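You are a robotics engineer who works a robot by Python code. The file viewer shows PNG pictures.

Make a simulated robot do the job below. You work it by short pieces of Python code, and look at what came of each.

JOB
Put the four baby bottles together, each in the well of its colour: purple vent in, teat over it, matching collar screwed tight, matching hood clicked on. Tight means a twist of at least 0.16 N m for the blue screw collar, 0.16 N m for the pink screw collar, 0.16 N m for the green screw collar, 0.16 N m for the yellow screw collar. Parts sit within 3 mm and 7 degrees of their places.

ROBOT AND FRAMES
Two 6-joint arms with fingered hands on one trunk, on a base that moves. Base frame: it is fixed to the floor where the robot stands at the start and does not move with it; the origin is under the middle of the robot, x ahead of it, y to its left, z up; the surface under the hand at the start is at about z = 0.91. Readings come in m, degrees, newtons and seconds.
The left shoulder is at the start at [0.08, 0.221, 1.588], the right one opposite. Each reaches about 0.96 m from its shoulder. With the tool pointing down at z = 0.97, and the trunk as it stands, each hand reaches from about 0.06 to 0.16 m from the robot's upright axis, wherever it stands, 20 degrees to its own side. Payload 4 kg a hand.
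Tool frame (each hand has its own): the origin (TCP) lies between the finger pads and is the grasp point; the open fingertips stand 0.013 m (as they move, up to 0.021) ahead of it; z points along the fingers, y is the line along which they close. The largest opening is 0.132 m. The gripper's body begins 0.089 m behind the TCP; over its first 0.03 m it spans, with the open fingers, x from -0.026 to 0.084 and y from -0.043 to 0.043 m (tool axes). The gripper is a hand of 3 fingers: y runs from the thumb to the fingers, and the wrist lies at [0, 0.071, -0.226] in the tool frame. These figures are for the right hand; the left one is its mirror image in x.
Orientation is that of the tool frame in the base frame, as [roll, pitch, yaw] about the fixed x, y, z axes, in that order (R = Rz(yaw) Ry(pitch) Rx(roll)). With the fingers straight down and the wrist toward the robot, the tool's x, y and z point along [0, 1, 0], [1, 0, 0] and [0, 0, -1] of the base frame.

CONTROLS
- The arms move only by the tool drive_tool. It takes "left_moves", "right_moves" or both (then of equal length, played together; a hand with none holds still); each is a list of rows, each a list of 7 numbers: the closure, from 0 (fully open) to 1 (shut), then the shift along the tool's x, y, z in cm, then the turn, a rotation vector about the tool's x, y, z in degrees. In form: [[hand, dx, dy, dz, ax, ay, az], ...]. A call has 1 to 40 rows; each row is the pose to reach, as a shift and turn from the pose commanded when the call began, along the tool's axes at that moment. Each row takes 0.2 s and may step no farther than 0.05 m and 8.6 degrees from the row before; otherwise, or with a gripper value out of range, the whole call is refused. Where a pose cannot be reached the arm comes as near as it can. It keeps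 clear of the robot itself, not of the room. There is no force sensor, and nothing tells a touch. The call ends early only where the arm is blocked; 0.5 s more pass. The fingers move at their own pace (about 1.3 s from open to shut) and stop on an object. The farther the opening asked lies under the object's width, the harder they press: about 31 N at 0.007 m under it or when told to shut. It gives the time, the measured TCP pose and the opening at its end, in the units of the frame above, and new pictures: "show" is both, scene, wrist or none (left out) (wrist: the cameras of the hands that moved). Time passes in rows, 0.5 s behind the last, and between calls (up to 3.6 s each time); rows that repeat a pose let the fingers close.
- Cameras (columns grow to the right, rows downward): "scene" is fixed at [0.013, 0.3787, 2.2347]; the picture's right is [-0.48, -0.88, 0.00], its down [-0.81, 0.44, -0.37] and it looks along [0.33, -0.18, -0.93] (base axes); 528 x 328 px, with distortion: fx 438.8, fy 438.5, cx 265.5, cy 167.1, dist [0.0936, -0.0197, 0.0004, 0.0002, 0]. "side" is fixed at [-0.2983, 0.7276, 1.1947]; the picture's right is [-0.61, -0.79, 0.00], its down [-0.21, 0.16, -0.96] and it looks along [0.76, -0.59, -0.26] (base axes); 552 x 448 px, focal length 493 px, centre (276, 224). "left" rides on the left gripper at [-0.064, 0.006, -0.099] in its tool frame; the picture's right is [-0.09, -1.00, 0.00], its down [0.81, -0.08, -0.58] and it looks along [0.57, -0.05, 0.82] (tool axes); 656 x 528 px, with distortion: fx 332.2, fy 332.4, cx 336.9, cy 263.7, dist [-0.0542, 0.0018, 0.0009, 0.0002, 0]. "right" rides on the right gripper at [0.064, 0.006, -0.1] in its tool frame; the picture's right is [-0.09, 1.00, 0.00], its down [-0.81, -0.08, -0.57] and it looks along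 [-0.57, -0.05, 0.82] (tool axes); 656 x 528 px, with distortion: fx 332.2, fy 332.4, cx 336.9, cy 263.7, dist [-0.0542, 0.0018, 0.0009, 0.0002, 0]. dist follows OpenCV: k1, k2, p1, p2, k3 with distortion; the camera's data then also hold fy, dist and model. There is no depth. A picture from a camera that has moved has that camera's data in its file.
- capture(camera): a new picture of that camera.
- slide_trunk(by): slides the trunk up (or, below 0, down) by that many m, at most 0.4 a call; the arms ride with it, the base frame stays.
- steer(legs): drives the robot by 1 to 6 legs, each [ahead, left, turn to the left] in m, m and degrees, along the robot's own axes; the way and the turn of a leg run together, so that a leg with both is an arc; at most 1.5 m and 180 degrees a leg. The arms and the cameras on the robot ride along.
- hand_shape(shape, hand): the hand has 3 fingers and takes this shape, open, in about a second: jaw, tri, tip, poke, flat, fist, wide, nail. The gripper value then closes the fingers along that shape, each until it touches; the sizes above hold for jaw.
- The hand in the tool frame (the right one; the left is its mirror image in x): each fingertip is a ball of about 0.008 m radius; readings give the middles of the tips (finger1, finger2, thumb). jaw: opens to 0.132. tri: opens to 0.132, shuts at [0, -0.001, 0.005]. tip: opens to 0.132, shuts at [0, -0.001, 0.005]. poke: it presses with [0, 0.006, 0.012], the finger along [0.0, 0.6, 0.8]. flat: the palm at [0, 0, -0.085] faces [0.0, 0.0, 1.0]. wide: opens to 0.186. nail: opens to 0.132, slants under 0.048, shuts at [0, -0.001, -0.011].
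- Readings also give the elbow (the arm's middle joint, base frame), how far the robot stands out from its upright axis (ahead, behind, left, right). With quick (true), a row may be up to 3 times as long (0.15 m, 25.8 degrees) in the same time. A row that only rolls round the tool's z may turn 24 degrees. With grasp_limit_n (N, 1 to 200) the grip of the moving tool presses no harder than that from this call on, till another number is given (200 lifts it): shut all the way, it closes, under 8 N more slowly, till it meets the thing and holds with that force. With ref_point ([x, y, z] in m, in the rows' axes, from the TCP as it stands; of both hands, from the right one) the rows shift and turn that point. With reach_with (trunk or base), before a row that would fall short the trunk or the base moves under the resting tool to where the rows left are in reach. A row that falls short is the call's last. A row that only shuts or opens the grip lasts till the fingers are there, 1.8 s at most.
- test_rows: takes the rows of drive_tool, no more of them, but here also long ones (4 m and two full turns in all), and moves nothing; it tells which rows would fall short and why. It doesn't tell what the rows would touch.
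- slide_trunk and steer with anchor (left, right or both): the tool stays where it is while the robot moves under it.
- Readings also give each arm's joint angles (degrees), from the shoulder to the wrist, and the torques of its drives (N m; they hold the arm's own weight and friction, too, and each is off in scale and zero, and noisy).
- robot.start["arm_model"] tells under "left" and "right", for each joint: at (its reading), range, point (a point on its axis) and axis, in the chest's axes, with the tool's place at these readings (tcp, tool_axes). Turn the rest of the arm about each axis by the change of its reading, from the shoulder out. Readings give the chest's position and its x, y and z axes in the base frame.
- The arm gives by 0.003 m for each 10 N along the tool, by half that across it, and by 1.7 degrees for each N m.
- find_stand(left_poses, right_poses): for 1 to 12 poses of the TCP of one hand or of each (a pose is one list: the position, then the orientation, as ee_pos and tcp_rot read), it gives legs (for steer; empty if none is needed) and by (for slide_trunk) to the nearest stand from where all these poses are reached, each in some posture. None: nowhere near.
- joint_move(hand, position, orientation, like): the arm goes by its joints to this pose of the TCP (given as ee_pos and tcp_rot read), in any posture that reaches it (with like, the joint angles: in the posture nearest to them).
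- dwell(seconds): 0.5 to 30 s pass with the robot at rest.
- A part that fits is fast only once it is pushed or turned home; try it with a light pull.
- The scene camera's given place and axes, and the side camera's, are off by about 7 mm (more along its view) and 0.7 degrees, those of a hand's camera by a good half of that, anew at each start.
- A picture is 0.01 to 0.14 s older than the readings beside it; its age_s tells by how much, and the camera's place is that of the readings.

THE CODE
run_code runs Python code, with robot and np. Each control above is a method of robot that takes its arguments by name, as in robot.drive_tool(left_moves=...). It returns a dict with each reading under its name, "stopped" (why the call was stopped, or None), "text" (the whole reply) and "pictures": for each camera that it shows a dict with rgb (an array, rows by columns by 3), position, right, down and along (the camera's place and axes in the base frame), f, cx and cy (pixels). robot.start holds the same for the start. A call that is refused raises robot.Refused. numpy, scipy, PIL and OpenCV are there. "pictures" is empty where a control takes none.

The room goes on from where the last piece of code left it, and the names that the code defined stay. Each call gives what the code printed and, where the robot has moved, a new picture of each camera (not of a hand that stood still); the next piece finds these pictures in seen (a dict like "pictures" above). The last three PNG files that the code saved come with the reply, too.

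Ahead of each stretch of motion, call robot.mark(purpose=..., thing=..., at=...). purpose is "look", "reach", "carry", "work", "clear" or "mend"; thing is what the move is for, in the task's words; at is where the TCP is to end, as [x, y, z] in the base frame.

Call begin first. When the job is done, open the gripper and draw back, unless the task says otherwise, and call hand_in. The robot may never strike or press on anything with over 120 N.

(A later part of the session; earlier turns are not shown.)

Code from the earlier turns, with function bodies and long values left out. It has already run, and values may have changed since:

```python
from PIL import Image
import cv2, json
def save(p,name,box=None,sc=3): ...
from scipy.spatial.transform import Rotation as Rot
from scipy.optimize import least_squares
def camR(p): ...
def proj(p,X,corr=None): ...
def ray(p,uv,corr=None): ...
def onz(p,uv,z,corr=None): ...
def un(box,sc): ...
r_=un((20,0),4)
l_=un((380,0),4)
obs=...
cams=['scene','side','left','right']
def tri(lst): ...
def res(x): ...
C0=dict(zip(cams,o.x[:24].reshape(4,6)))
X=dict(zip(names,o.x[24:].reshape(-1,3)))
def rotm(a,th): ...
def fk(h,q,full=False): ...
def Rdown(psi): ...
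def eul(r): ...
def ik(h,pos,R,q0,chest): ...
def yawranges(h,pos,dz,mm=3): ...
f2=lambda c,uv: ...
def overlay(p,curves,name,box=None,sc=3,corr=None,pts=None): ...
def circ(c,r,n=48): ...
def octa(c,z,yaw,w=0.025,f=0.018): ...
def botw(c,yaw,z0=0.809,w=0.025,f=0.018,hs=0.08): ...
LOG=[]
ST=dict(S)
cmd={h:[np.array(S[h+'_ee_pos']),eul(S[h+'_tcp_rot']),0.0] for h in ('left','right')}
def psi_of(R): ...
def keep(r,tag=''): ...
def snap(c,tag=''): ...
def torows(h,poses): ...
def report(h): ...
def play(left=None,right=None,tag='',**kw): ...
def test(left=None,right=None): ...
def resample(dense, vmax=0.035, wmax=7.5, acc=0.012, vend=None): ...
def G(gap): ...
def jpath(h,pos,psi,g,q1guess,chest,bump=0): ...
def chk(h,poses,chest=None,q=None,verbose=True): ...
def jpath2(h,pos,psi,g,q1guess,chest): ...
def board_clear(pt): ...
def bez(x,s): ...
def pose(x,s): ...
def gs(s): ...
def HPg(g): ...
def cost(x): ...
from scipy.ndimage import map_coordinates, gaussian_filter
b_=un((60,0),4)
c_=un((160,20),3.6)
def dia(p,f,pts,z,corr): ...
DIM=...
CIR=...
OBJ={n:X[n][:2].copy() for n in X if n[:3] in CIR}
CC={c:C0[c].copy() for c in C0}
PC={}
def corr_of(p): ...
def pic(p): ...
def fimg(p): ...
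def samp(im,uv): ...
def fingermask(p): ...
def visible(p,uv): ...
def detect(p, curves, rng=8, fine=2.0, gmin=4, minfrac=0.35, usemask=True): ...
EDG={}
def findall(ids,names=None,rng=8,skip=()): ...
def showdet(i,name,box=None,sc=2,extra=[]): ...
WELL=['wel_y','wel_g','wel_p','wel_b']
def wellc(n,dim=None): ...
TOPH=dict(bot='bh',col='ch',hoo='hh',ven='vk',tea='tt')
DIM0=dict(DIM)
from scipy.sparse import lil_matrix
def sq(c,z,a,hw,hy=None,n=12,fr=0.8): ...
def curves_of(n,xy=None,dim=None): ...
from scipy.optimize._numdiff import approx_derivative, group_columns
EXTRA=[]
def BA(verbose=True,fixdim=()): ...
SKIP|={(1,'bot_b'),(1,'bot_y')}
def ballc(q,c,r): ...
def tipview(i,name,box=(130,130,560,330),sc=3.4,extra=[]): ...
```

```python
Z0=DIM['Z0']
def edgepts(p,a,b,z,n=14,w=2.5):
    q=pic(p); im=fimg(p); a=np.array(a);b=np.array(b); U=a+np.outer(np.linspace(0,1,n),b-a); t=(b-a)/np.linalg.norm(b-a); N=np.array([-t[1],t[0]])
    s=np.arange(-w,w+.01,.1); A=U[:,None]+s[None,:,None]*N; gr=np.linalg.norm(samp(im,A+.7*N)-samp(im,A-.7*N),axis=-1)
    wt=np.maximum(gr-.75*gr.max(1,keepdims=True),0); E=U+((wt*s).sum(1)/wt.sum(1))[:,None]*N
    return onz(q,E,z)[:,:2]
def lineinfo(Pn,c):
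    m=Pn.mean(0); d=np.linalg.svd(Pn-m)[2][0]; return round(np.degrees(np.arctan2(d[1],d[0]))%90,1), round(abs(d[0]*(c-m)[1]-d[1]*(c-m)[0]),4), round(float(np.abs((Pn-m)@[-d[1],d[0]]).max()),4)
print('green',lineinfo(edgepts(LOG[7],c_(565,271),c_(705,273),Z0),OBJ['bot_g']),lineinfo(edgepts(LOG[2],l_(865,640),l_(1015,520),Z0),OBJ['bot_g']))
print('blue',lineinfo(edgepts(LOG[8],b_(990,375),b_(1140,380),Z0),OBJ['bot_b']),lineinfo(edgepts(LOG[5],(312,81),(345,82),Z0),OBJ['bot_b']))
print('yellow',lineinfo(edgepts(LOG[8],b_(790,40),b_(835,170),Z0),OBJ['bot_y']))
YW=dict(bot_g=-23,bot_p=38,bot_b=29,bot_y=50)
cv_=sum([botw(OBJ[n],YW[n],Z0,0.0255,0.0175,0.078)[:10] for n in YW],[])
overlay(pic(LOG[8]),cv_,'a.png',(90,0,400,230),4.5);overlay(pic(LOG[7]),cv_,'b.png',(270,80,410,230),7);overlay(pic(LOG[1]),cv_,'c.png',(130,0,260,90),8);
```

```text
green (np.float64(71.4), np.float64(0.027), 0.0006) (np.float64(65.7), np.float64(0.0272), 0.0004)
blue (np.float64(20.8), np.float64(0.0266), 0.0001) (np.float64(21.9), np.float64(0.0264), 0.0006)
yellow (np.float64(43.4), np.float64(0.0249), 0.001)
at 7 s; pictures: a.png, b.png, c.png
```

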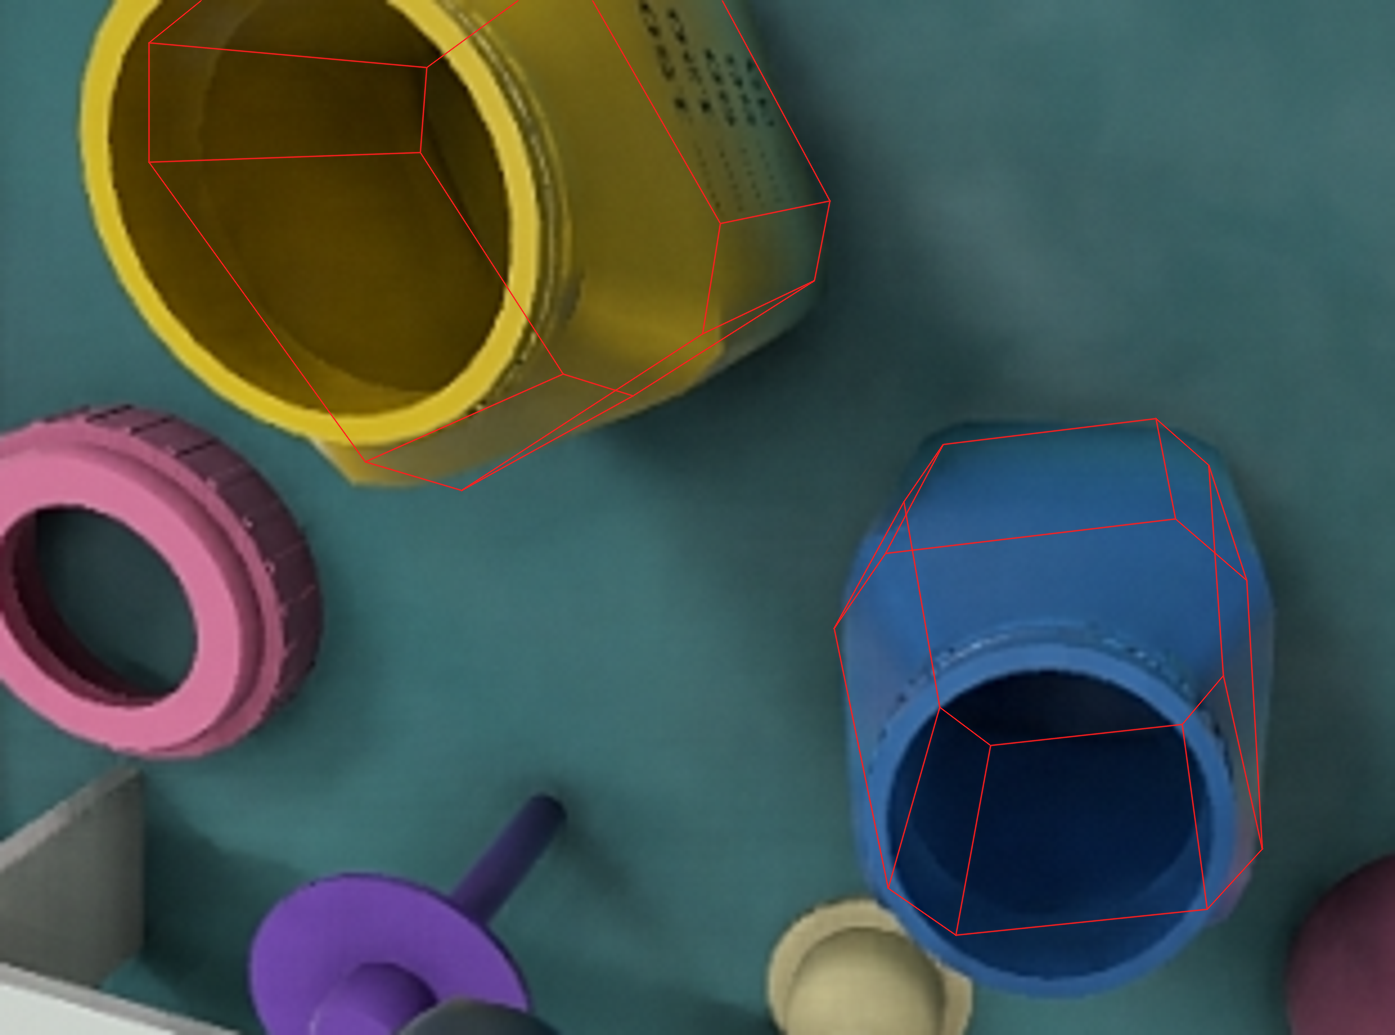

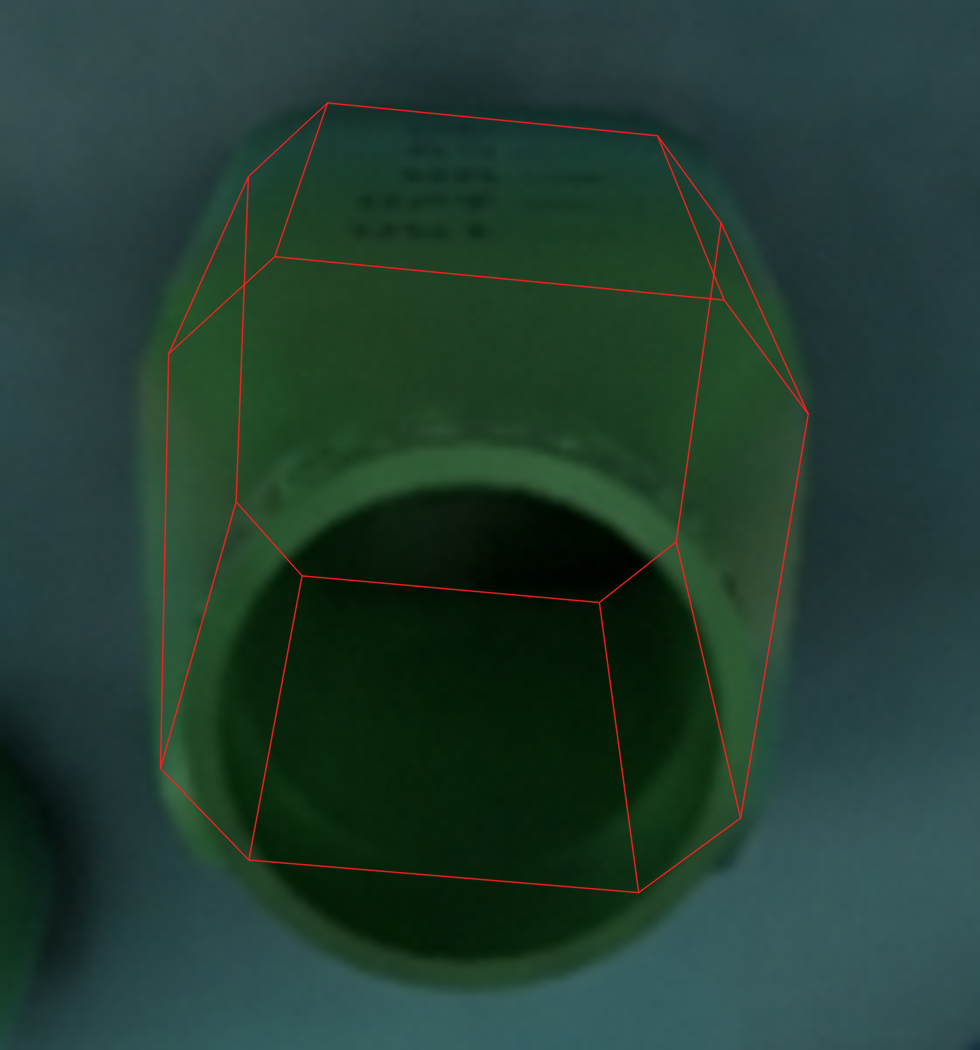

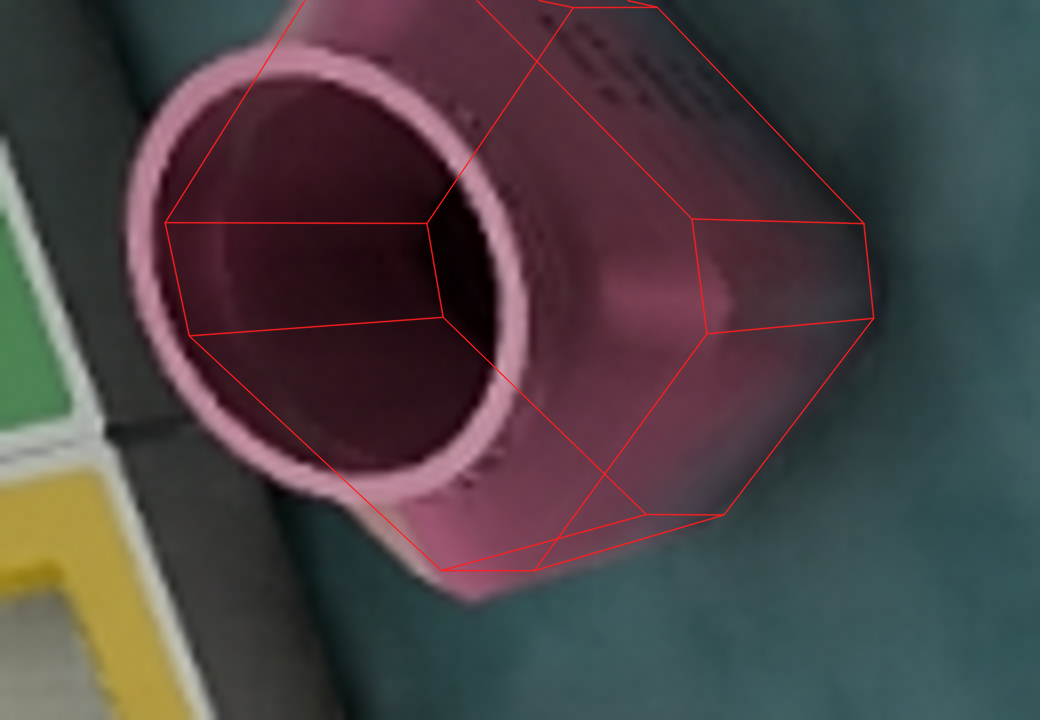

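```python
off={h:np.zeros(3) for h in cmd}; roff={h:np.zeros(3) for h in cmd}
PSI={'left':-113.,'right':118.}
def truepose(p):
    o,R=p[p['cam']+'_pose']; e=PC.get(p['id'],np.zeros(6)); return o+e[:3],Rot.from_rotvec(e[3:]).as_matrix()@R
def sync(p,rot=True):
    h=p['cam']; o,R=truepose(p); off[h]=o-cmd[h][0]
    if rot: roff[h]=Rot.from_matrix(R@cmd[h][1].T).as_rotvec()
    print(h,'true',o,'off mm',np.round(off[h]*1e3,1),'rot',np.round(np.degrees(roff[h]),2))
def curpsi(h):
    a=psi_of(cmd[h][1]); return a%360 if h=='right' else a%360-360
def here(h): return cmd[h][0]+off[h]
def path(h,wps,vmax=0.035,wmax=7.5,acc=0.012,vend=None,start=None):
    # wps: (pos, psi, gap or None, blend radius, speed on the way there)
    c=start or cmd[h]; a=psi_of(c[1]); a=a%360 if h=='right' else a%360-360
    r0=Rot.from_matrix(c[1]@Rdown(a).T).as_rotvec()
    K=[np.r_[c[0],a,c[2],r0]]; rad=[0]; sp=[vmax]
    for w in wps:
        w=list(w)+[None]*(5-len(w))
        K.append(np.r_[np.array(w[0],float)-off[h],K[-1][3] if w[1] is None else w[1]-np.degrees(roff[h][2]),K[-1][4] if w[2] is None else G(w[2]),-roff[h][0],-roff[h][1],0]); rad.append(w[3] or 0); sp.append(w[4] or vmax)
    L=lambda a,b:max(np.linalg.norm(a[:3]-b[:3]),abs(a[3]-b[3])*0.001,1e-6)
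    D=[];cur=K[0]
    for i in range(1,len(K)):
        if i<len(K)-1 and rad[i]>0:
            A=K[i]+(K[i-1]-K[i])*min(rad[i]/L(K[i],K[i-1]),0.5 if i>1 else 0.95); Bq=K[i]+(K[i+1]-K[i])*min(rad[i]/L(K[i],K[i+1]),0.5 if i<len(K)-2 else 0.95)
            D+=[(cur+s*(A-cur),sp[i]) for s in np.linspace(0,1,30)[:-1]]
            D+=[((1-s)**2*A+2*s*(1-s)*K[i]+s*s*Bq,min(vmax,max(sp[i],sp[i+1]),np.sqrt(acc*1.5*rad[i]))) for s in np.linspace(0,1,20)[:-1]]; cur=Bq
        else:
            D+=[(cur+s*(K[i]-cur),sp[i]) for s in np.linspace(0,1,30)[:-1]]; cur=K[i]
    D.append((cur,sp[-1]))
    return resample([(k[:3],Rot.from_rotvec(k[5:8]).as_matrix()@Rdown(k[3]),k[4],v) for k,v in D],vmax,wmax,acc,vend)
def grip(rows,g,n=1,h=None):
    p,R,_=rows[-1] if rows else cmd[h]; return rows+[(p,R,g)]*n
sync(LOG[7]);sync(LOG[8])
ZB=Z0+0.071
Lp=path('left',[([*OBJ['bot_g'],0.93],-109,0.075,0.02),([*OBJ['bot_g'],ZB],-109,0.07)],vmax=0.025)
Rp=path('right',[([*OBJ['bot_b'],0.93],111.3,0.075,0.02),([*OBJ['bot_b'],ZB],111.3,0.07)],vmax=0.025)
chk('left',Lp);chk('right',Rp)
robot.mark(purpose='reach',thing='blue baby bottle (right hand) and green baby bottle (left hand)',at=[*OBJ['bot_b'],ZB])
r=play(Lp,Rp,tag='around',show='wrist')
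```

```text
left true [0.4268 0.4288 0.9771] off mm [-1.2 -2.2  2.1] rot [-0.06 -0.27  0.04]
right true [ 0.4792 -0.2302  0.9778] off mm [-3.4 -2.7  2.8] rot [0.13 0.08 0.09]
left margins [34 37 40 42 43 45 45] q end [  24.   -3.    0.   95.  -31.  -66. -127.]
right margins [24 24 25 27 29 31 32] q end [  -9.    1.    0.   90.  -39.  -83. -100.]
left pos [0.4244 0.4308 0.879 ] psi -109.20 err mm [-2.1 -0.9  2.5] deg [-0.06  0.05 -0.16] gap 0.0705 q [23.8, -4.6, 0.0, 96.7, -31.1, -65.9, -126.9] tq [-0.19, 5.54, -0.15, 8.56, -0.59, 0.39, -0.13]
right pos [ 0.4826 -0.2306  0.8769] psi 111.40 err mm [-5.  -1.1  1.1] deg [0.05 0.27 0.19] gap 0.0702 q [-8.4, -0.1, 0.0, 91.5, -39.2, -82.8, -101.0] tq [-0.5, 8.69, 1.38, 7.33, -0.28, 0.27, 0.15]
at 9 s; pictures: scene, right, left, side
```

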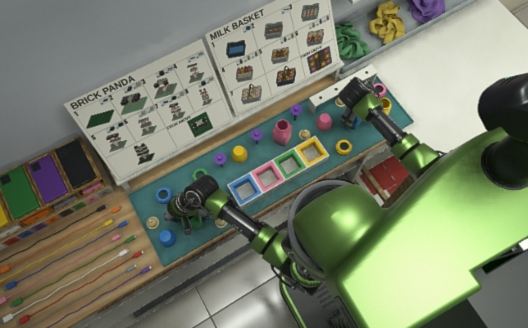

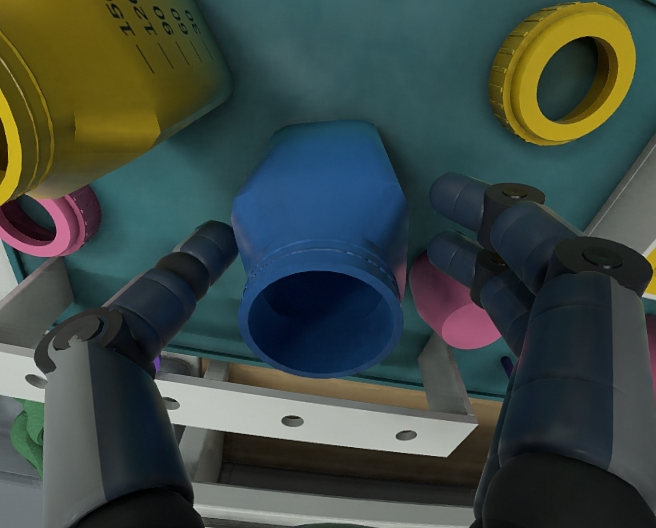

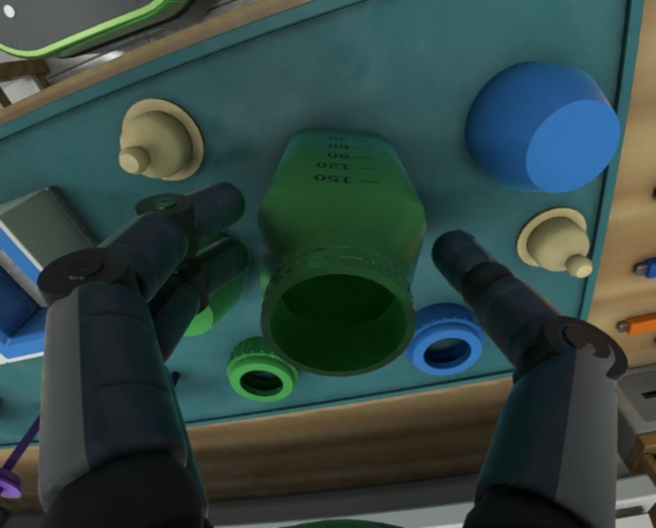

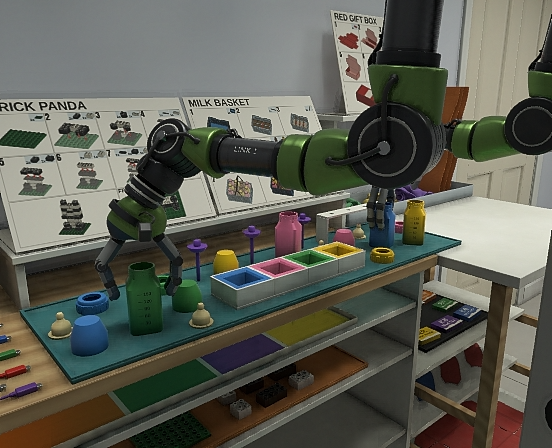

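```python
def last(c): return [p for p in LOG if p['cam']==c][-1]
def intool(p,w):
    o,R=truepose(p); return R.T@(np.array(w)-o)
iL,iR=last('left')['id'],last('right')['id']
findall([iL,iR],list(OBJ)+WELL,rng=14); BA(False); findall([iL,iR],list(OBJ)+WELL,rng=2); BA()
for i,n in ((iL,'bot_g'),(iR,'bot_b')):
    print(n,intool(LOG[i],[*OBJ[n],DIM['Z0']+.066]),LOG[i][LOG[i]['cam']+'_tips'],[m for j,m in EDG if j==i])
Image.fromarray(np.vstack([tipview(iL,None),tipview(iR,None)])).save('a.png')
Image.fromarray(np.vstack([showdet(i,None,(0,0,656,450),1.8) for i in (iL,iR)])).save('b.png')
```

```text
scene [ 1.2  7.2 -8.7] [-1.16 -0.07  0.44] sd [5.2 5.3 3. ]
side [9.6 0.3 3.1] [-0.26 -0.06 -0.15] sd [3.4 3.6 2.5]
left [ 0.1 -0.6 -1.2] [-0.06 -0.11  0.02] sd [1.  1.3 1.8]
right [2.2 0.6 3.2] [-0.55  0.12  0.13] sd [0.9 1.5 1.7]
1 [-0.2 -0.   0.6] [-0.05  0.07  0.06]; 2 [ 0.4 -0.  -1. ] [-0.04  0.03 -0.06]; 5 [-0.3 -0.2 -1.1] [-0.02  0.   -0.02]; 6 [0.2 0.3 0.4] [-0.01 -0.09 -0.01]; 7 [-0.3 -0.1  0.8] [-0.03  0.05  0.05]; 8 [-0.2  0.2 -0.3] [0.01 0.02 0.  ]; 11 [0.5 0.3 0.6] [ 0.09 -0.01 -0.06]; 12 [ 0.1 -0.3 -0.1] [-0.01 -0.02 -0.02]; 
{'Z0': 0.8072, 'bh': 0.108, 'bri': 0.0183, 'bro': 0.0209, 'ch': 0.0206, 'cri': 0.0162, 'cro': 0.0236, 'hh': 0.044, 'hr': 0.018, 'vh': 0.075, 'vr': 0.0205, 'th': 0.001, 'tr': 0.0206, 'rh': 0.0728, 'rr': 0.0059, 'wh': 0.038, 'wx': 0.4422, 'wy': -0.0338, 'wa': 0.035, 'wp': 0.0876, 'wo': 0.0406, 'wi': 0.0307, 'vk': 0.0863, 'tt': 0.0345, 'woy': 0.0406}
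bad: [((1, 'wel_y'), 0.86), ((11, 'teatD'), 1.9), ((3, 'col_g'), 1.05), ((0, 'teatA'), 1.28)]
bot_g [0.0009 0.0005 0.0057] [[-0.0115, 0.043, 0.0053], [0.0124, 0.0431, 0.0046], [-0.0003, -0.0438, 0.0036]] ['col_b', 'col_g', 'teatA', 'teatB', 'hood_b', 'bot_g']
bot_b [-0.0002 -0.0023  0.0043] [[0.0125, 0.0428, 0.0058], [-0.0117, 0.0425, 0.0054], [-0.0002, -0.0436, 0.0032]] ['col_y', 'teatD', 'hood_p', 'bot_b', 'col_p', 'hole1', 'hole2', 'hole3', 'hole4']
at 9 s; pictures: a.png, b.png
```

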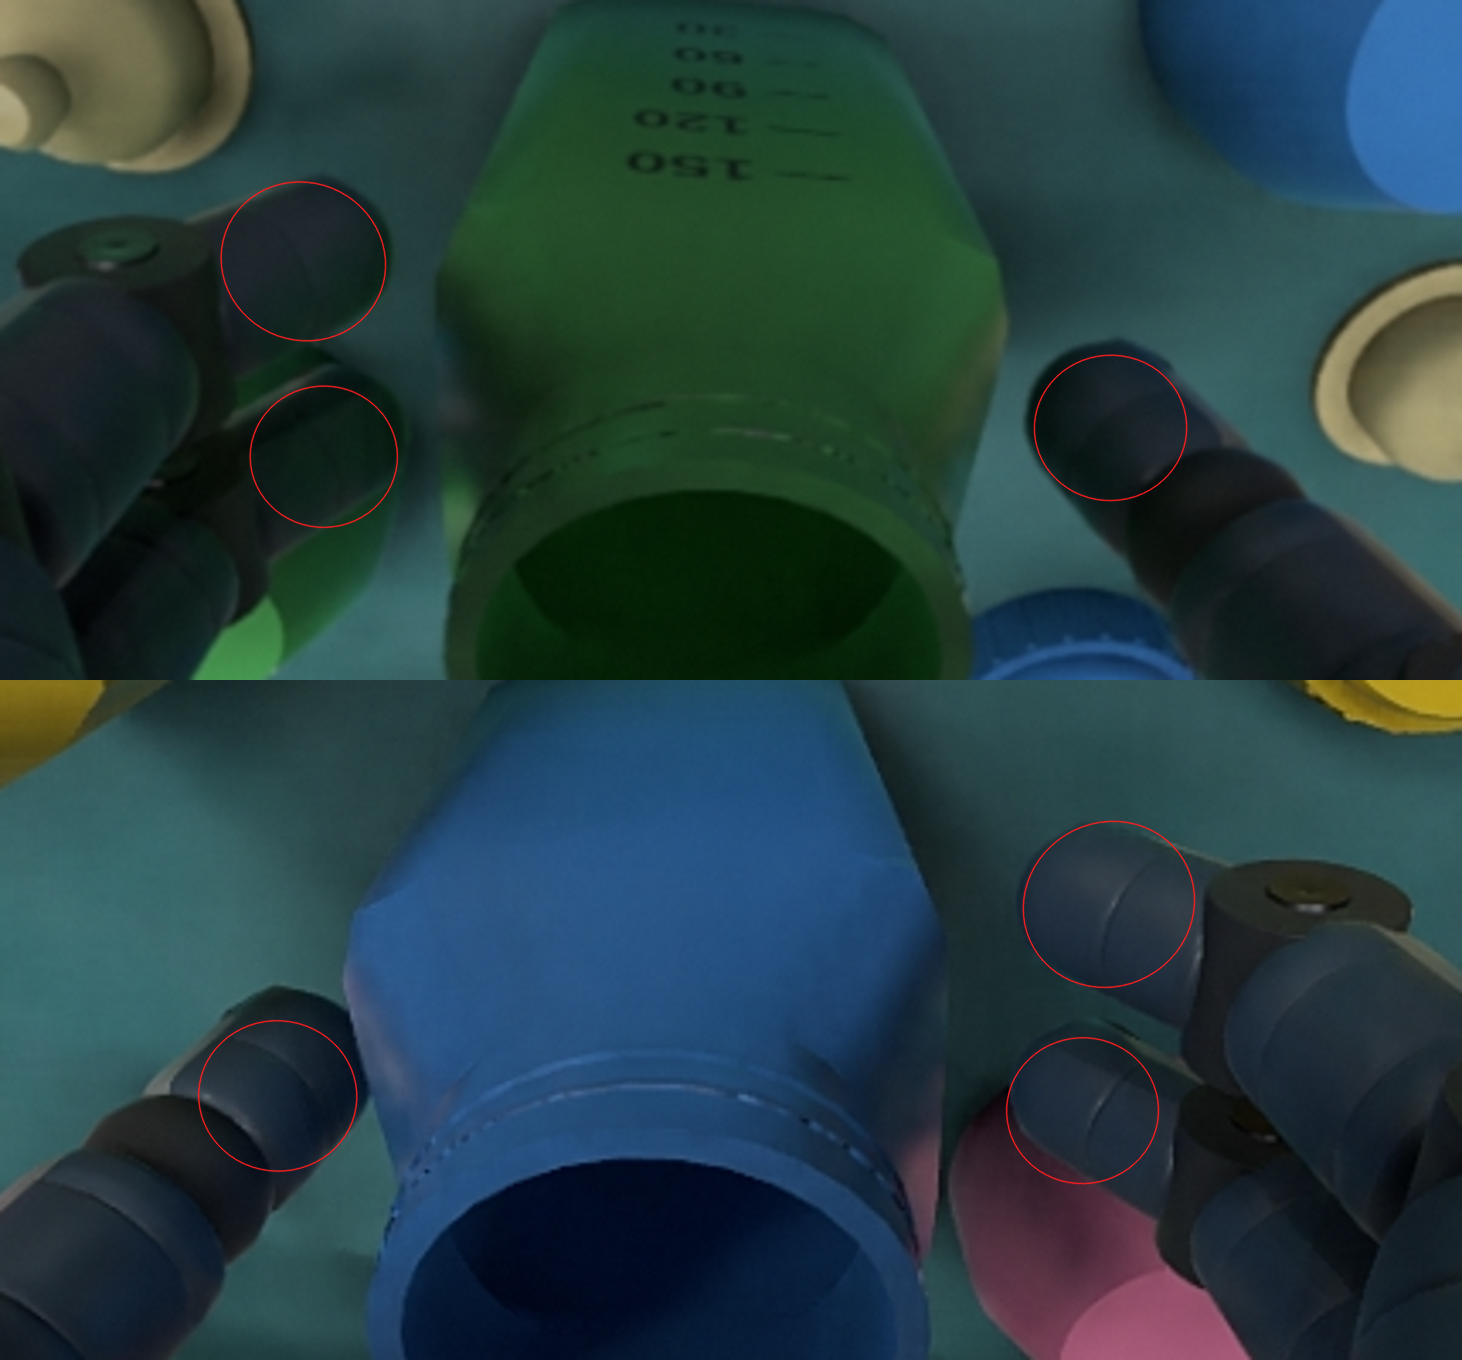

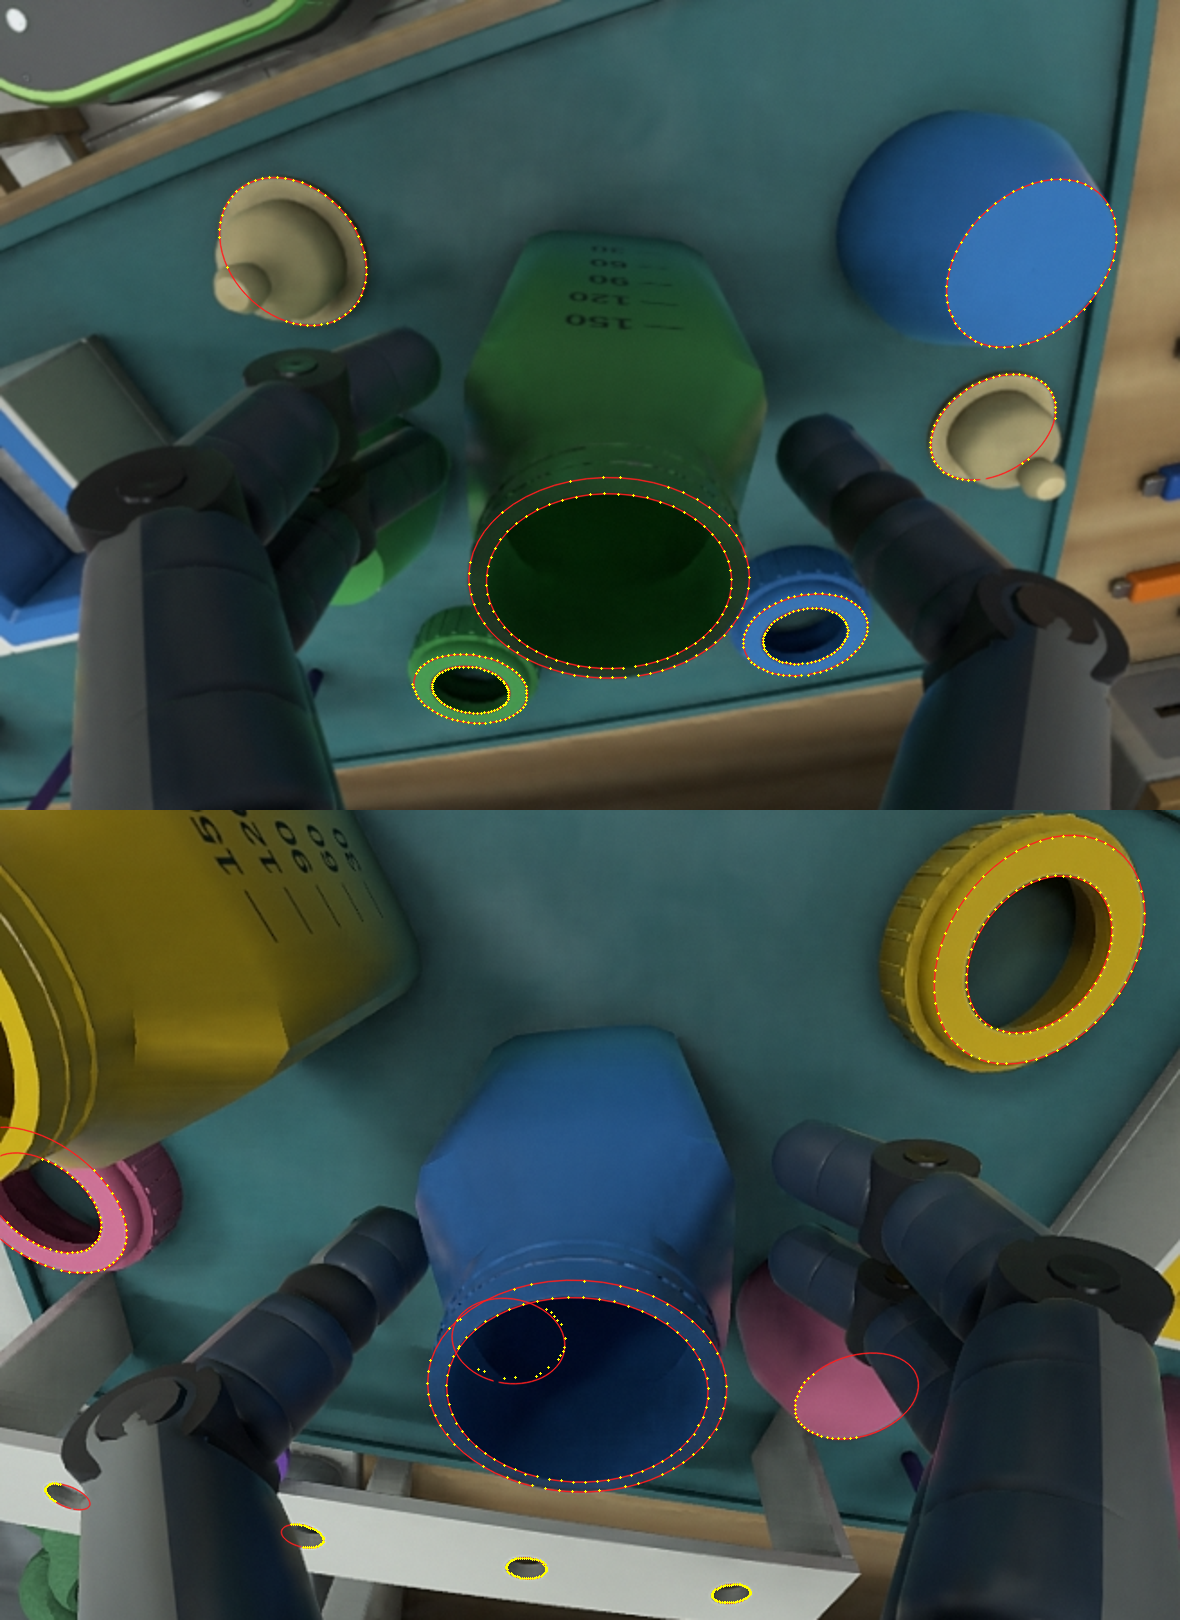

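```python
EDG.pop((11,'teatD'),None); sync(LOG[iL]); sync(LOG[iR]); Z0=DIM['Z0']
robot.mark(purpose='reach',thing='green baby bottle',at=list(here('left')))
r=play(left=grip([],1.0,h='left'),tag='gripg',grasp_limit_n=15,show='wrist'); print(ST['left_fingertips'])
wg=wellc('wel_g'); p0=here('left'); PW=np.degrees(DIM['wa'])
Lp=path('left',[([p0[0],p0[1],0.95],-109,None,0.035),([*wg,0.95],-180+PW,None,0.02),([*wg,0.924],-180+PW,None)],vmax=0.04)
m,q=chk('left',Lp)
if m>3 and 0.045<ST['left_finger_gap']<0.056:
    robot.mark(purpose='carry',thing='green baby bottle',at=[*wg,0.88])
    r=play(left=Lp,tag='overg',show='wrist')
```

```text
left true [0.4245 0.4305 0.8789] off mm [-2.  -1.2  2.4] rot [-0.07  0.03 -0.18]
right true [ 0.4831 -0.2303  0.8775] off mm [-4.5 -0.8  1.7] rot [0.14 0.26 0.13]
left pos [0.4239 0.431  0.8781] psi -109.20 err mm [-2.6 -0.7  1.6] deg [-0.06  0.05 -0.16] gap 0.0498 q [23.8, -4.7, 0.0, 96.7, -31.1, -65.8, -126.8] tq [-0.36, 6.61, -0.17, 8.81, -0.54, 0.33, -0.2]
[[-0.0121, 0.0336, 0.0049], [0.0119, 0.033, 0.0049], [0.0001, -0.033, 0.0032]]
left margins [45 43 41 39 37 35 33 32 32 32 30 29 27 26 26 27] q end [ -30.   -7.    0.  106.  -22.  -65. -145.]
left pos [0.4406 0.0522 0.9223] psi -177.90 err mm [-0.4 -2.8  0.7] deg [ 0.23  0.05 -0.08] gap 0.0495 q [-30.8, -7.1, 0.0, 106.4, -22.8, -65.9, -144.1] tq [0.38, 5.43, 0.1, 9.42, -0.37, 0.57, -0.16]
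at 14 s; pictures: scene, left, side
```

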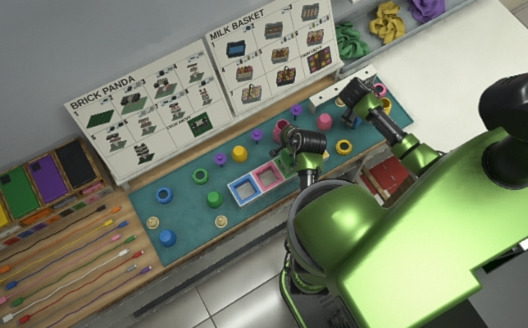

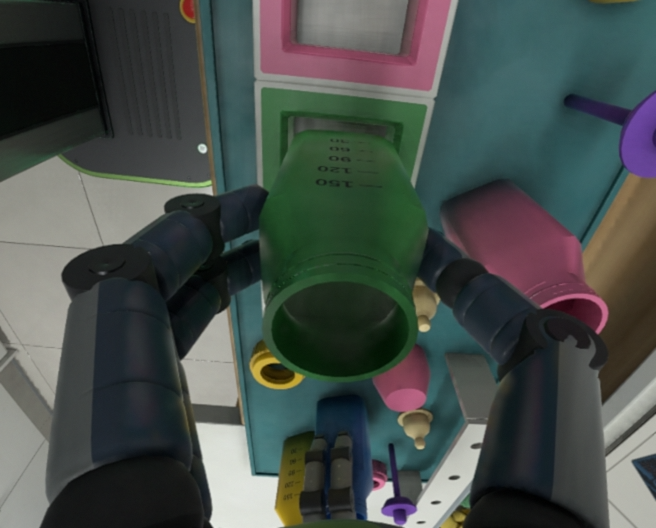

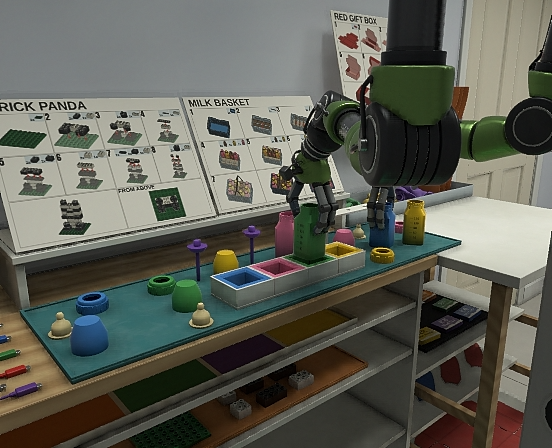

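```python
from scipy.spatial import ConvexHull
PROF=dict(bot=[(0,.031),(0.078,.031),(0.092,0.022),(0.108,0.0215)],col=[(0,.027),(0.015,.027),(0.0206,.0245)],hoo=[(0,.028),(0.02,0.027),(0.044,.0185)],
 ven=[(0,0.0045),(0.066,0.0045),(0.067,0.014),(0.075,0.021),(0.076,0.008),(0.087,0.008)],tea=[(0,0.021),(0.002,0.0165),(0.015,0.016),(0.025,0.007),(0.035,0.0055)])
BASE={}
def basez(n,dim=None):
    dim=dim or DIM; return dim['Z0']+sum(dim[k] for k in BASE.get(n,()))
def curves_of(n,xy=None,dim=None):
    dim=dim or DIM
    if n in WELL:
        c=wellc(n,dim); z=dim['Z0']+dim['wh']; return sq(c,z,dim['wa'],dim['wo'],dim['woy'])+sq(c,z,dim['wa'],dim['wi'])
    xy=OBJ[n] if xy is None else xy
    return [circ([xy[0],xy[1],basez(n,dim)+dim[a]],dim[b],60)[:-1] for a,b in CIR[n[:3]]]
LIVE=set(OBJ)|set(WELL); HELD={}
def occluded(p,pts,own):
    q=pic(p); c=q['position']; d=c-pts; L=np.linalg.norm(d,axis=1); s=np.arange(0.003,0.25,0.002)
    A=pts[:,None]+(d/L[:,None])[:,None]*np.minimum(s[None],L[:,None])[...,None]; bad=np.zeros(len(pts),bool)
    items=[(n[:3],np.r_[OBJ[n],basez(n)]) for n in LIVE if n[:3] in PROF and n!=own]
    for h,(k,t) in HELD.items():
        if own!='held': o,R=p[h+'_pose']; items.append((k,o+R@t))
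    for k,b in items:
        pf=np.array(PROF[k]); r=np.interp(A[...,2]-b[2],pf[:,0],pf[:,1],left=-1,right=-1); bad|=(np.hypot(A[...,0]-b[0],A[...,1]-b[1])<r+0.0005).any(1)
    if own not in WELL:
        c0=(wellc('wel_g')+wellc('wel_p'))/2; a=DIM['wa']; u=(A[...,:2]-c0)@np.array([[np.cos(a),-np.sin(a)],[np.sin(a),np.cos(a)]])
        bad|=((np.abs(u[...,0])<.044)&(np.abs(u[...,1])<.176)&(A[...,2]<DIM['Z0']+.038)).any(1)
    if not own.startswith('hole'):
        bad|=((np.abs(A[...,0]-(0.5914-0.035*(A[...,1]+0.156)))<.019)&(A[...,1]<-0.122)&(A[...,1]>-0.385)&(np.abs(A[...,2]-0.879)<.003)).any(1)
    return bad
def detect(p,curves,rng=8,fine=2.0,gmin=4,minfrac=0.3,own=None):
    q=pic(p); im=fimg(p); U=[];N=[];K=[];I=[]
    for k,c in enumerate(curves):
        if ((c-q['position'])@q['along']<0.03).any(): return None
        u=proj(q,c); t=np.gradient(u,axis=0); t/=np.linalg.norm(t,axis=1,keepdims=True)+1e-9
        U.append(u);N.append(np.c_[-t[:,1],t[:,0]]);K+= [k]*len(u); I+=list(range(len(u)))
    U=np.vstack(U);N=np.vstack(N);K=np.array(K);I=np.array(I); A3=np.vstack(curves)-q['position']
    v0=(A3@q['along']>0.55*np.linalg.norm(A3,axis=1))
    if (v0&visible(p,U)).mean()<minfrac: return None
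    if own: v0&=~occluded(p,np.vstack(curves),own)
    vis=lambda u: v0&visible(p,u)
    v=vis(U)
    if v.mean()<minfrac: return None
    sh=np.zeros(2)
    if rng>0:
        g=np.arange(-rng,rng+.1,1.); D=np.stack(np.meshgrid(g,g),-1).reshape(-1,2)
        A=U[v][None]+D[:,None]; gr=np.linalg.norm(samp(im,A+0.8*N[v])-samp(im,A-0.8*N[v]),axis=-1)
        sh=D[np.argmax(np.sqrt(gr).sum(1))]
    U=U+sh
    for it,w in enumerate((fine,1.2)):
        s=np.arange(-w,w+.01,0.1); A=U[:,None]+s[None,:,None]*N[:,None]
        gr=np.linalg.norm(samp(im,A+0.7*N[:,None])-samp(im,A-0.7*N[:,None]),axis=-1)
        j=gr.argmax(1); gm=gr.max(1); ok=vis(U)&(gm>gmin)&(j>0)&(j<len(s)-1)
        wt=np.maximum(gr-0.75*gm[:,None],0)*(np.abs(s[None]-s[j][:,None])<1.0); d=(wt*s).sum(1)/(wt.sum(1)+1e-9)
        if ok.sum()<minfrac*len(U)*0.8: return None
        B=np.c_[N,np.eye(len(curves))[K]]; o=least_squares(lambda x:np.r_[(B@x-d)[ok]/0.25,x[2:]/1.5],np.zeros(B.shape[1]),loss='cauchy'); fit=B@o.x
        if it==0: U=U+fit[:,None]*N
    ok&=np.abs(d-fit)<0.6; E=U+d[:,None]*N
    if ok.mean()<minfrac*0.8: return None
    return [(I[ok&(K==k)],E[ok&(K==k)],N[ok&(K==k)]) for k in range(len(curves))]
def findall(ids,names=None,rng=8,skip=()):
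    for i in ids:
        for n in (names or sorted(LIVE)):
            EDG.pop((i,n),None)
            if (i,n) in skip: continue
            d=detect(LOG[i],curves_of(n),rng,own=n)
            if d: EDG[(i,n)]=d
def edres(i,n):
    d=EDG[(i,n)]; pts=np.vstack([c[e[0]] for c,e in zip(curves_of(n),d)])
    return ((proj(pic(LOG[i]),pts)-np.vstack([e[1] for e in d]))*np.vstack([e[2] for e in d])).sum(1)
def locate(p,full=True,verbose=False):
    i=p['id']; PC[i]=np.zeros(6)
    for rng in (6,2):
        findall([i],rng=rng); ns=[n for j,n in EDG if j==i]
        def f(x): PC[i]=x*1e-3; return np.concatenate([edres(i,n)/0.6 for n in ns]+[x[:3]/1.0,x[3:]/2.1])
        o=least_squares(f,PC[i]*1e3,loss='soft_l1'); f(o.x)
    if full: BA(verbose)
    bad=[n for n in ns if np.sqrt(np.mean(edres(i,n)**2))>0.8]
    for n in bad: EDG.pop((i,n))
    print('pic',i,'PC',np.round(PC[i][:3]*1e3,1),np.round(np.degrees(PC[i][3:]),2),'used',[n for n in ns if n not in bad],'dropped',bad); sync(p)
def rsq(z,w=0.0265,r=0.010,n=7):
    out=[]
    for k in range(4):
        a=np.radians(90*k+np.linspace(0,90,n)); cx,cy=[(1,1),(-1,1),(-1,-1),(1,-1)][k]
        out+=list(np.c_[cx*(w-r)+r*np.cos(a),cy*(w-r)+r*np.sin(a),np.full(n,z)])
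    return np.array(out)
def botcurves(x,q):
    # x: foot centre, tilt x, tilt y, yaw ; returns rims, the foot edge and the two upright outlines seen from the camera
    R=Rot.from_rotvec([x[3],x[4],0]).as_matrix()@rotm([0,0,1],x[5]); T=lambda a:np.array(a)@R.T+x[:3]
    cs=[T(circ([0,0,DIM['bh']],DIM[k],60)[:-1]) for k in ('bri','bro')]
    c=R.T@(q['position']-x[:3]); ring=rsq(0,BW,BR,25); ang=np.arctan2(*(ring[:,:2]-c[:2]).T[::-1]); a0=np.arctan2(-c[1],-c[0]); ang=(ang-a0+np.pi)%(2*np.pi)-np.pi
    for j in (ang.argmin(),ang.argmax()): cs.append(T(ring[j]+np.outer(np.linspace(0.004,0.07,24),[0,0,1])))
    k=int(np.round(np.arctan2(c[1],c[0])/(np.pi/2))); Rk=rotm([0,0,1],k*np.pi/2)
    cs.append(T(np.c_[np.full(24,BW),np.linspace(-.014,.014,24),np.zeros(24)]@Rk.T))
    return cs
BW,BR=0.0265,0.010
def fitheld(p,fn,x0,prior,rngs=(3,0,0),gmin=2.5,groups=None):
    q=pic(p); x=np.array(x0,float)
    for rng in rngs:
        cs=fn(x,q); ds=[]
        for g in (groups or [[k] for k in range(len(cs))]):
            d=detect(p,[cs[k] for k in g],rng,fine=2.5,gmin=gmin,minfrac=0.15)
            if d: ds+=[(k,e) for k,e in zip(g,d) if len(e[0])]
        def f(y):
            cs=fn(y,q); return np.concatenate([((proj(q,cs[k][e[0]])-e[1])*e[2]).sum(1)/0.5 for k,e in ds]+[(y-x0)/prior])
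        o=least_squares(f,x,loss='soft_l1',x_scale=prior); x=o.x
    print('fit rms px',[(k,len(e[0]),round(float(np.sqrt(np.mean(((proj(q,fn(x,q)[k][e[0]])-e[1])*e[2]).sum(1)**2))),2)) for k,e in ds])
    return x,fn(x,q),np.vstack([e[1] for k,e in ds])
def heldbottle(p,well,name='a.png'):
    o,R=truepose(p); x0=np.r_[o+R@[0,0,0.0715],0,0,np.radians(psi_of(R))]
    x,cs,E=fitheld(p,botcurves,x0,np.array([.003,.003,.003,.03,.03,.05]),rngs=(6,2,0),groups=[[0,1],[2],[3],[4]])
    print('foot',x[:3],'tilt',np.round(np.degrees(x[3:5]),2),'yaw',round(np.degrees(x[5])%90,2),'in tool',intool(p,x[:3]),'well',wellc(well),'d mm',np.round(1e3*(wellc(well)-x[:2]),1),'well yaw',np.degrees(DIM['wa']))
    overlay(pic(p),cs+curves_of(well),name,(200,40,480,400),3.5,None,E); return x
LIVE.discard('bot_g'); HELD['left']=('bot',np.array([0,0,0.0715]))
p=last('left'); locate(p,verbose=True); showdet(p['id'],'b.png'); xg=heldbottle(p,'wel_g')
```

```text
scene [ 1.8  7.1 -8.1] [-1.15 -0.1   0.46] sd [5.2 5.3 2.9]
side [10.   0.1  3.6] [-0.26 -0.09 -0.14] sd [3.3 3.5 2.3]
left [-0.3 -0.5 -1.2] [-0.11 -0.04 -0.1 ] sd [0.8 1.2 1.6]
right [2.7 0.8 3. ] [-0.55  0.04  0.23] sd [0.8 1.3 1.7]
1 [-0.1  0.   0.6] [-0.06  0.07  0.06]; 2 [ 0.4 -0.1 -1.1] [-0.03  0.04 -0.06]; 5 [-0.2 -0.2 -1.1] [-0.02  0.02 -0.02]; 6 [0.2 0.3 0.5] [ 0.01 -0.08 -0.01]; 7 [-0.2 -0.   0.9] [-0.01  0.06  0.04]; 8 [-0.1  0.2 -0.3] [0.01 0.03 0.  ]; 11 [0.5 0.3 0.6] [ 0.09 -0.03 -0.07]; 12 [ 0.2 -0.3  0. ] [ 0.01 -0.01 -0.03]; 14 [-0.2 -0.1 -0.2] [-0.05  0.05  0.05]; 
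{'Z0': 0.8074, 'bh': 0.108, 'bri': 0.0183, 'bro': 0.0209, 'ch': 0.0207, 'cri': 0.0162, 'cro': 0.0236, 'hh': 0.0442, 'hr': 0.018, 'vh': 0.0749, 'vr': 0.0205, 'th': 0.0011, 'tr': 0.0206, 'rh': 0.0729, 'rr': 0.0059, 'wh': 0.0381, 'wx': 0.4427, 'wy': -0.0332, 'wa': 0.0323, 'wp': 0.0876, 'wo': 0.0408, 'wi': 0.031, 'vk': 0.086, 'tt': 0.0345, 'woy': 0.0407}
bad: [((1, 'wel_y'), 1.03), ((14, 'bot_b'), 2.41), ((14, 'hole2'), 0.62), ((14, 'wel_g'), 0.56), ((14, 'wel_p'), 0.83), ((3, 'col_g'), 1.11), ((0, 'teatA'), 1.27)]
pic 14 PC [-0.2 -0.1 -0.2] [-0.05  0.05  0.05] used ['bot_p', 'col_p', 'col_y', 'hole2', 'hole3', 'hole4', 'hood_p', 'teatD', 'vent2', 'vent4', 'wel_g'] dropped ['bot_b', 'wel_p']
left true [0.4404 0.0521 0.9221] off mm [-0.7 -2.9  0.5] rot [ 0.18  0.09 -0.03]
fit rms px [(0, 60, 0.13), (1, 52, 0.31), (2, 16, 0.4), (3, 20, 0.42), (4, 24, 0.27)]
foot [0.4417 0.0532 0.852 ] tilt [ 0.48 -0.27] yaw 2.3 in tool [-0.0007 -0.0015  0.0701] well [0.4399 0.0544] d mm [-1.9  1.2] well yaw 1.8495340189144585
at 14 s; pictures: b.png, a.png
```

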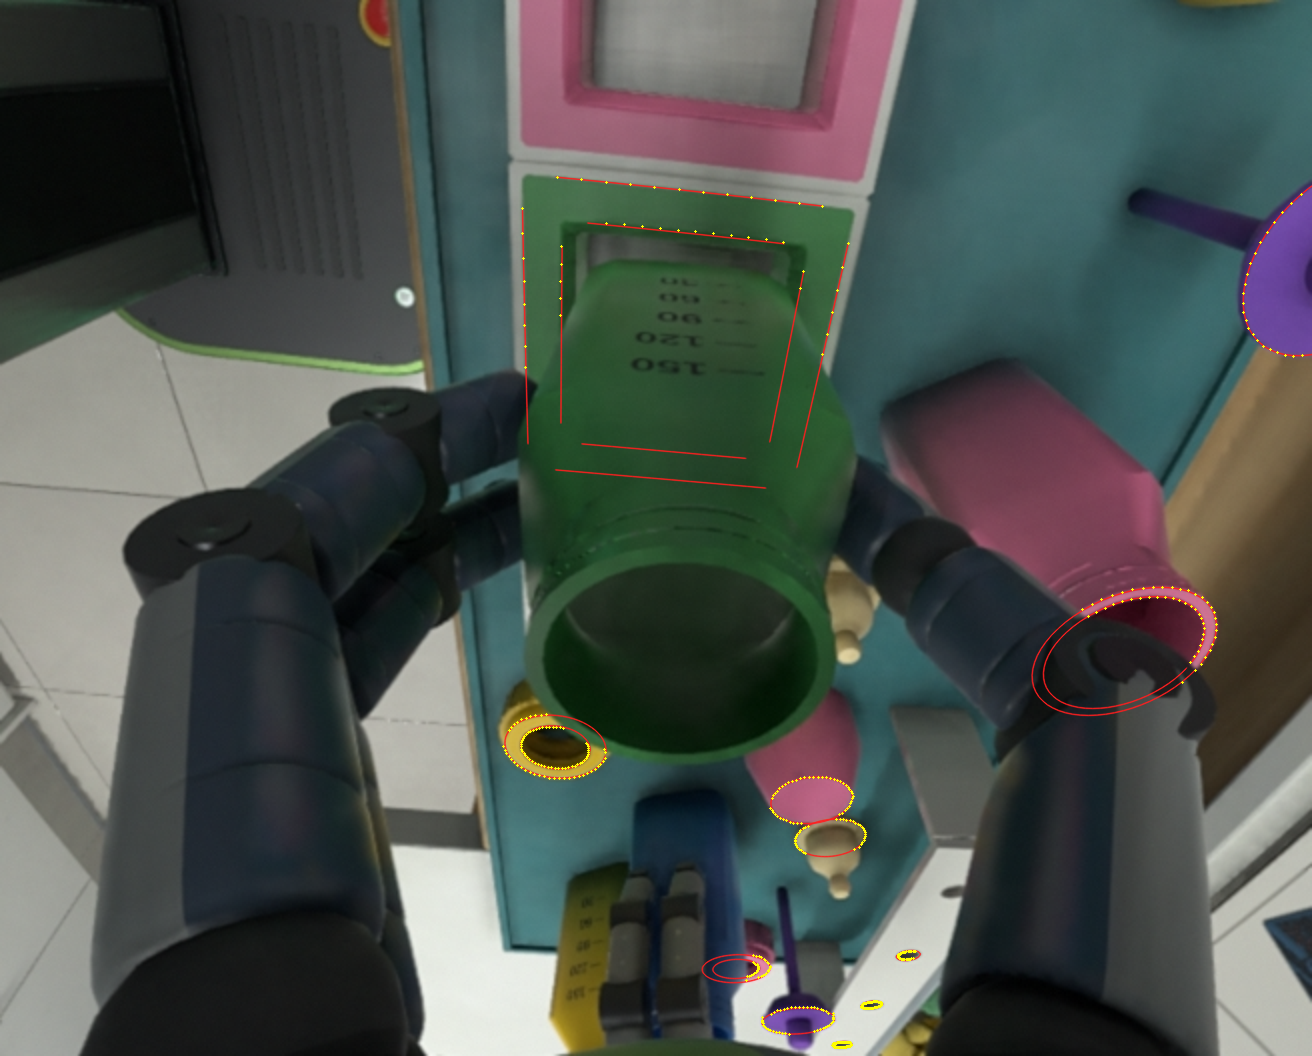

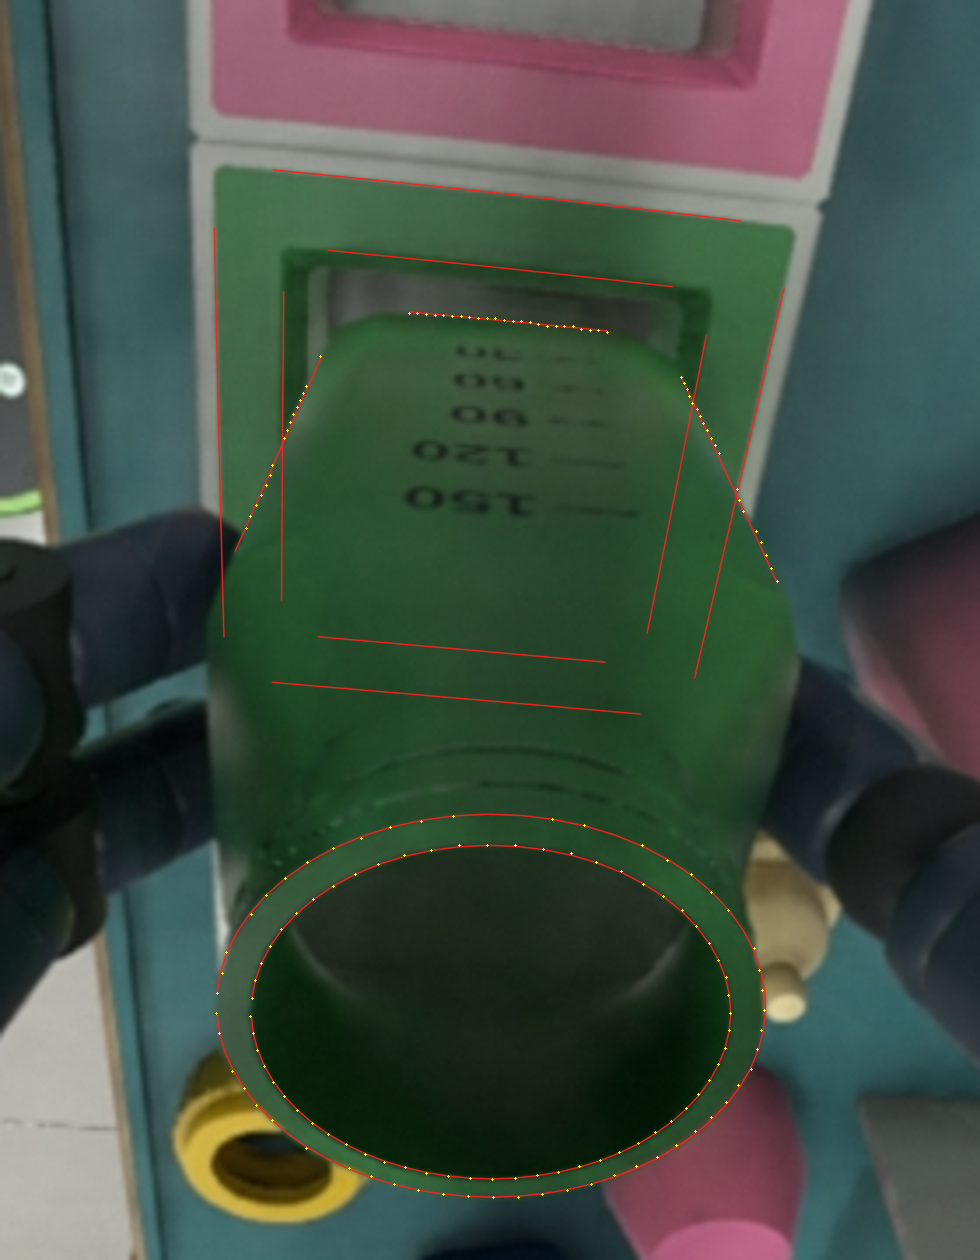

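```python
def towell(n,w): 
    a=DIM['wa']; return (w[:,:2]-wellc(n))@np.array([[np.cos(a),-np.sin(a)],[np.sin(a),np.cos(a)]])
for z in (0.0,0.002,0.004,0.006):
    z+=DIM['Z0']
    a=towell('wel_p',np.c_[edgepts(p,(298,8),(297,38),z),np.zeros(14)])[:,0].mean(); b=towell('wel_p',np.c_[edgepts(p,(407,8),(402.5,45),z),np.zeros(14)])[:,0].mean()
    c=towell('wel_y',np.c_[edgepts(LOG[1],r_(362,335),r_(424,492),z),np.zeros(14)])[:,0].mean()
    d=towell('wel_y',np.c_[edgepts(LOG[8],(606,169),(578,205),z),np.zeros(14)])[:,1].mean()
    print(round(z-DIM['Z0'],4),a,b,c,d)
save(p,'a.png',(250,0,460,130),6)
```

```text
0.0 -0.02793062027860948 0.028573171295965632 -0.030626419284666084 0.03175260516960589
0.002 -0.0277253506671212 0.028251890104268713 -0.029354742798878487 0.029889384911720978
0.004 -0.027520081055632917 0.027930608912571795 -0.028083066313090904 0.028026164653836068
0.006 -0.027314811444144636 0.027609327720874866 -0.026811389827303318 0.026162944395951144
at 14 s; pictures: a.png
```

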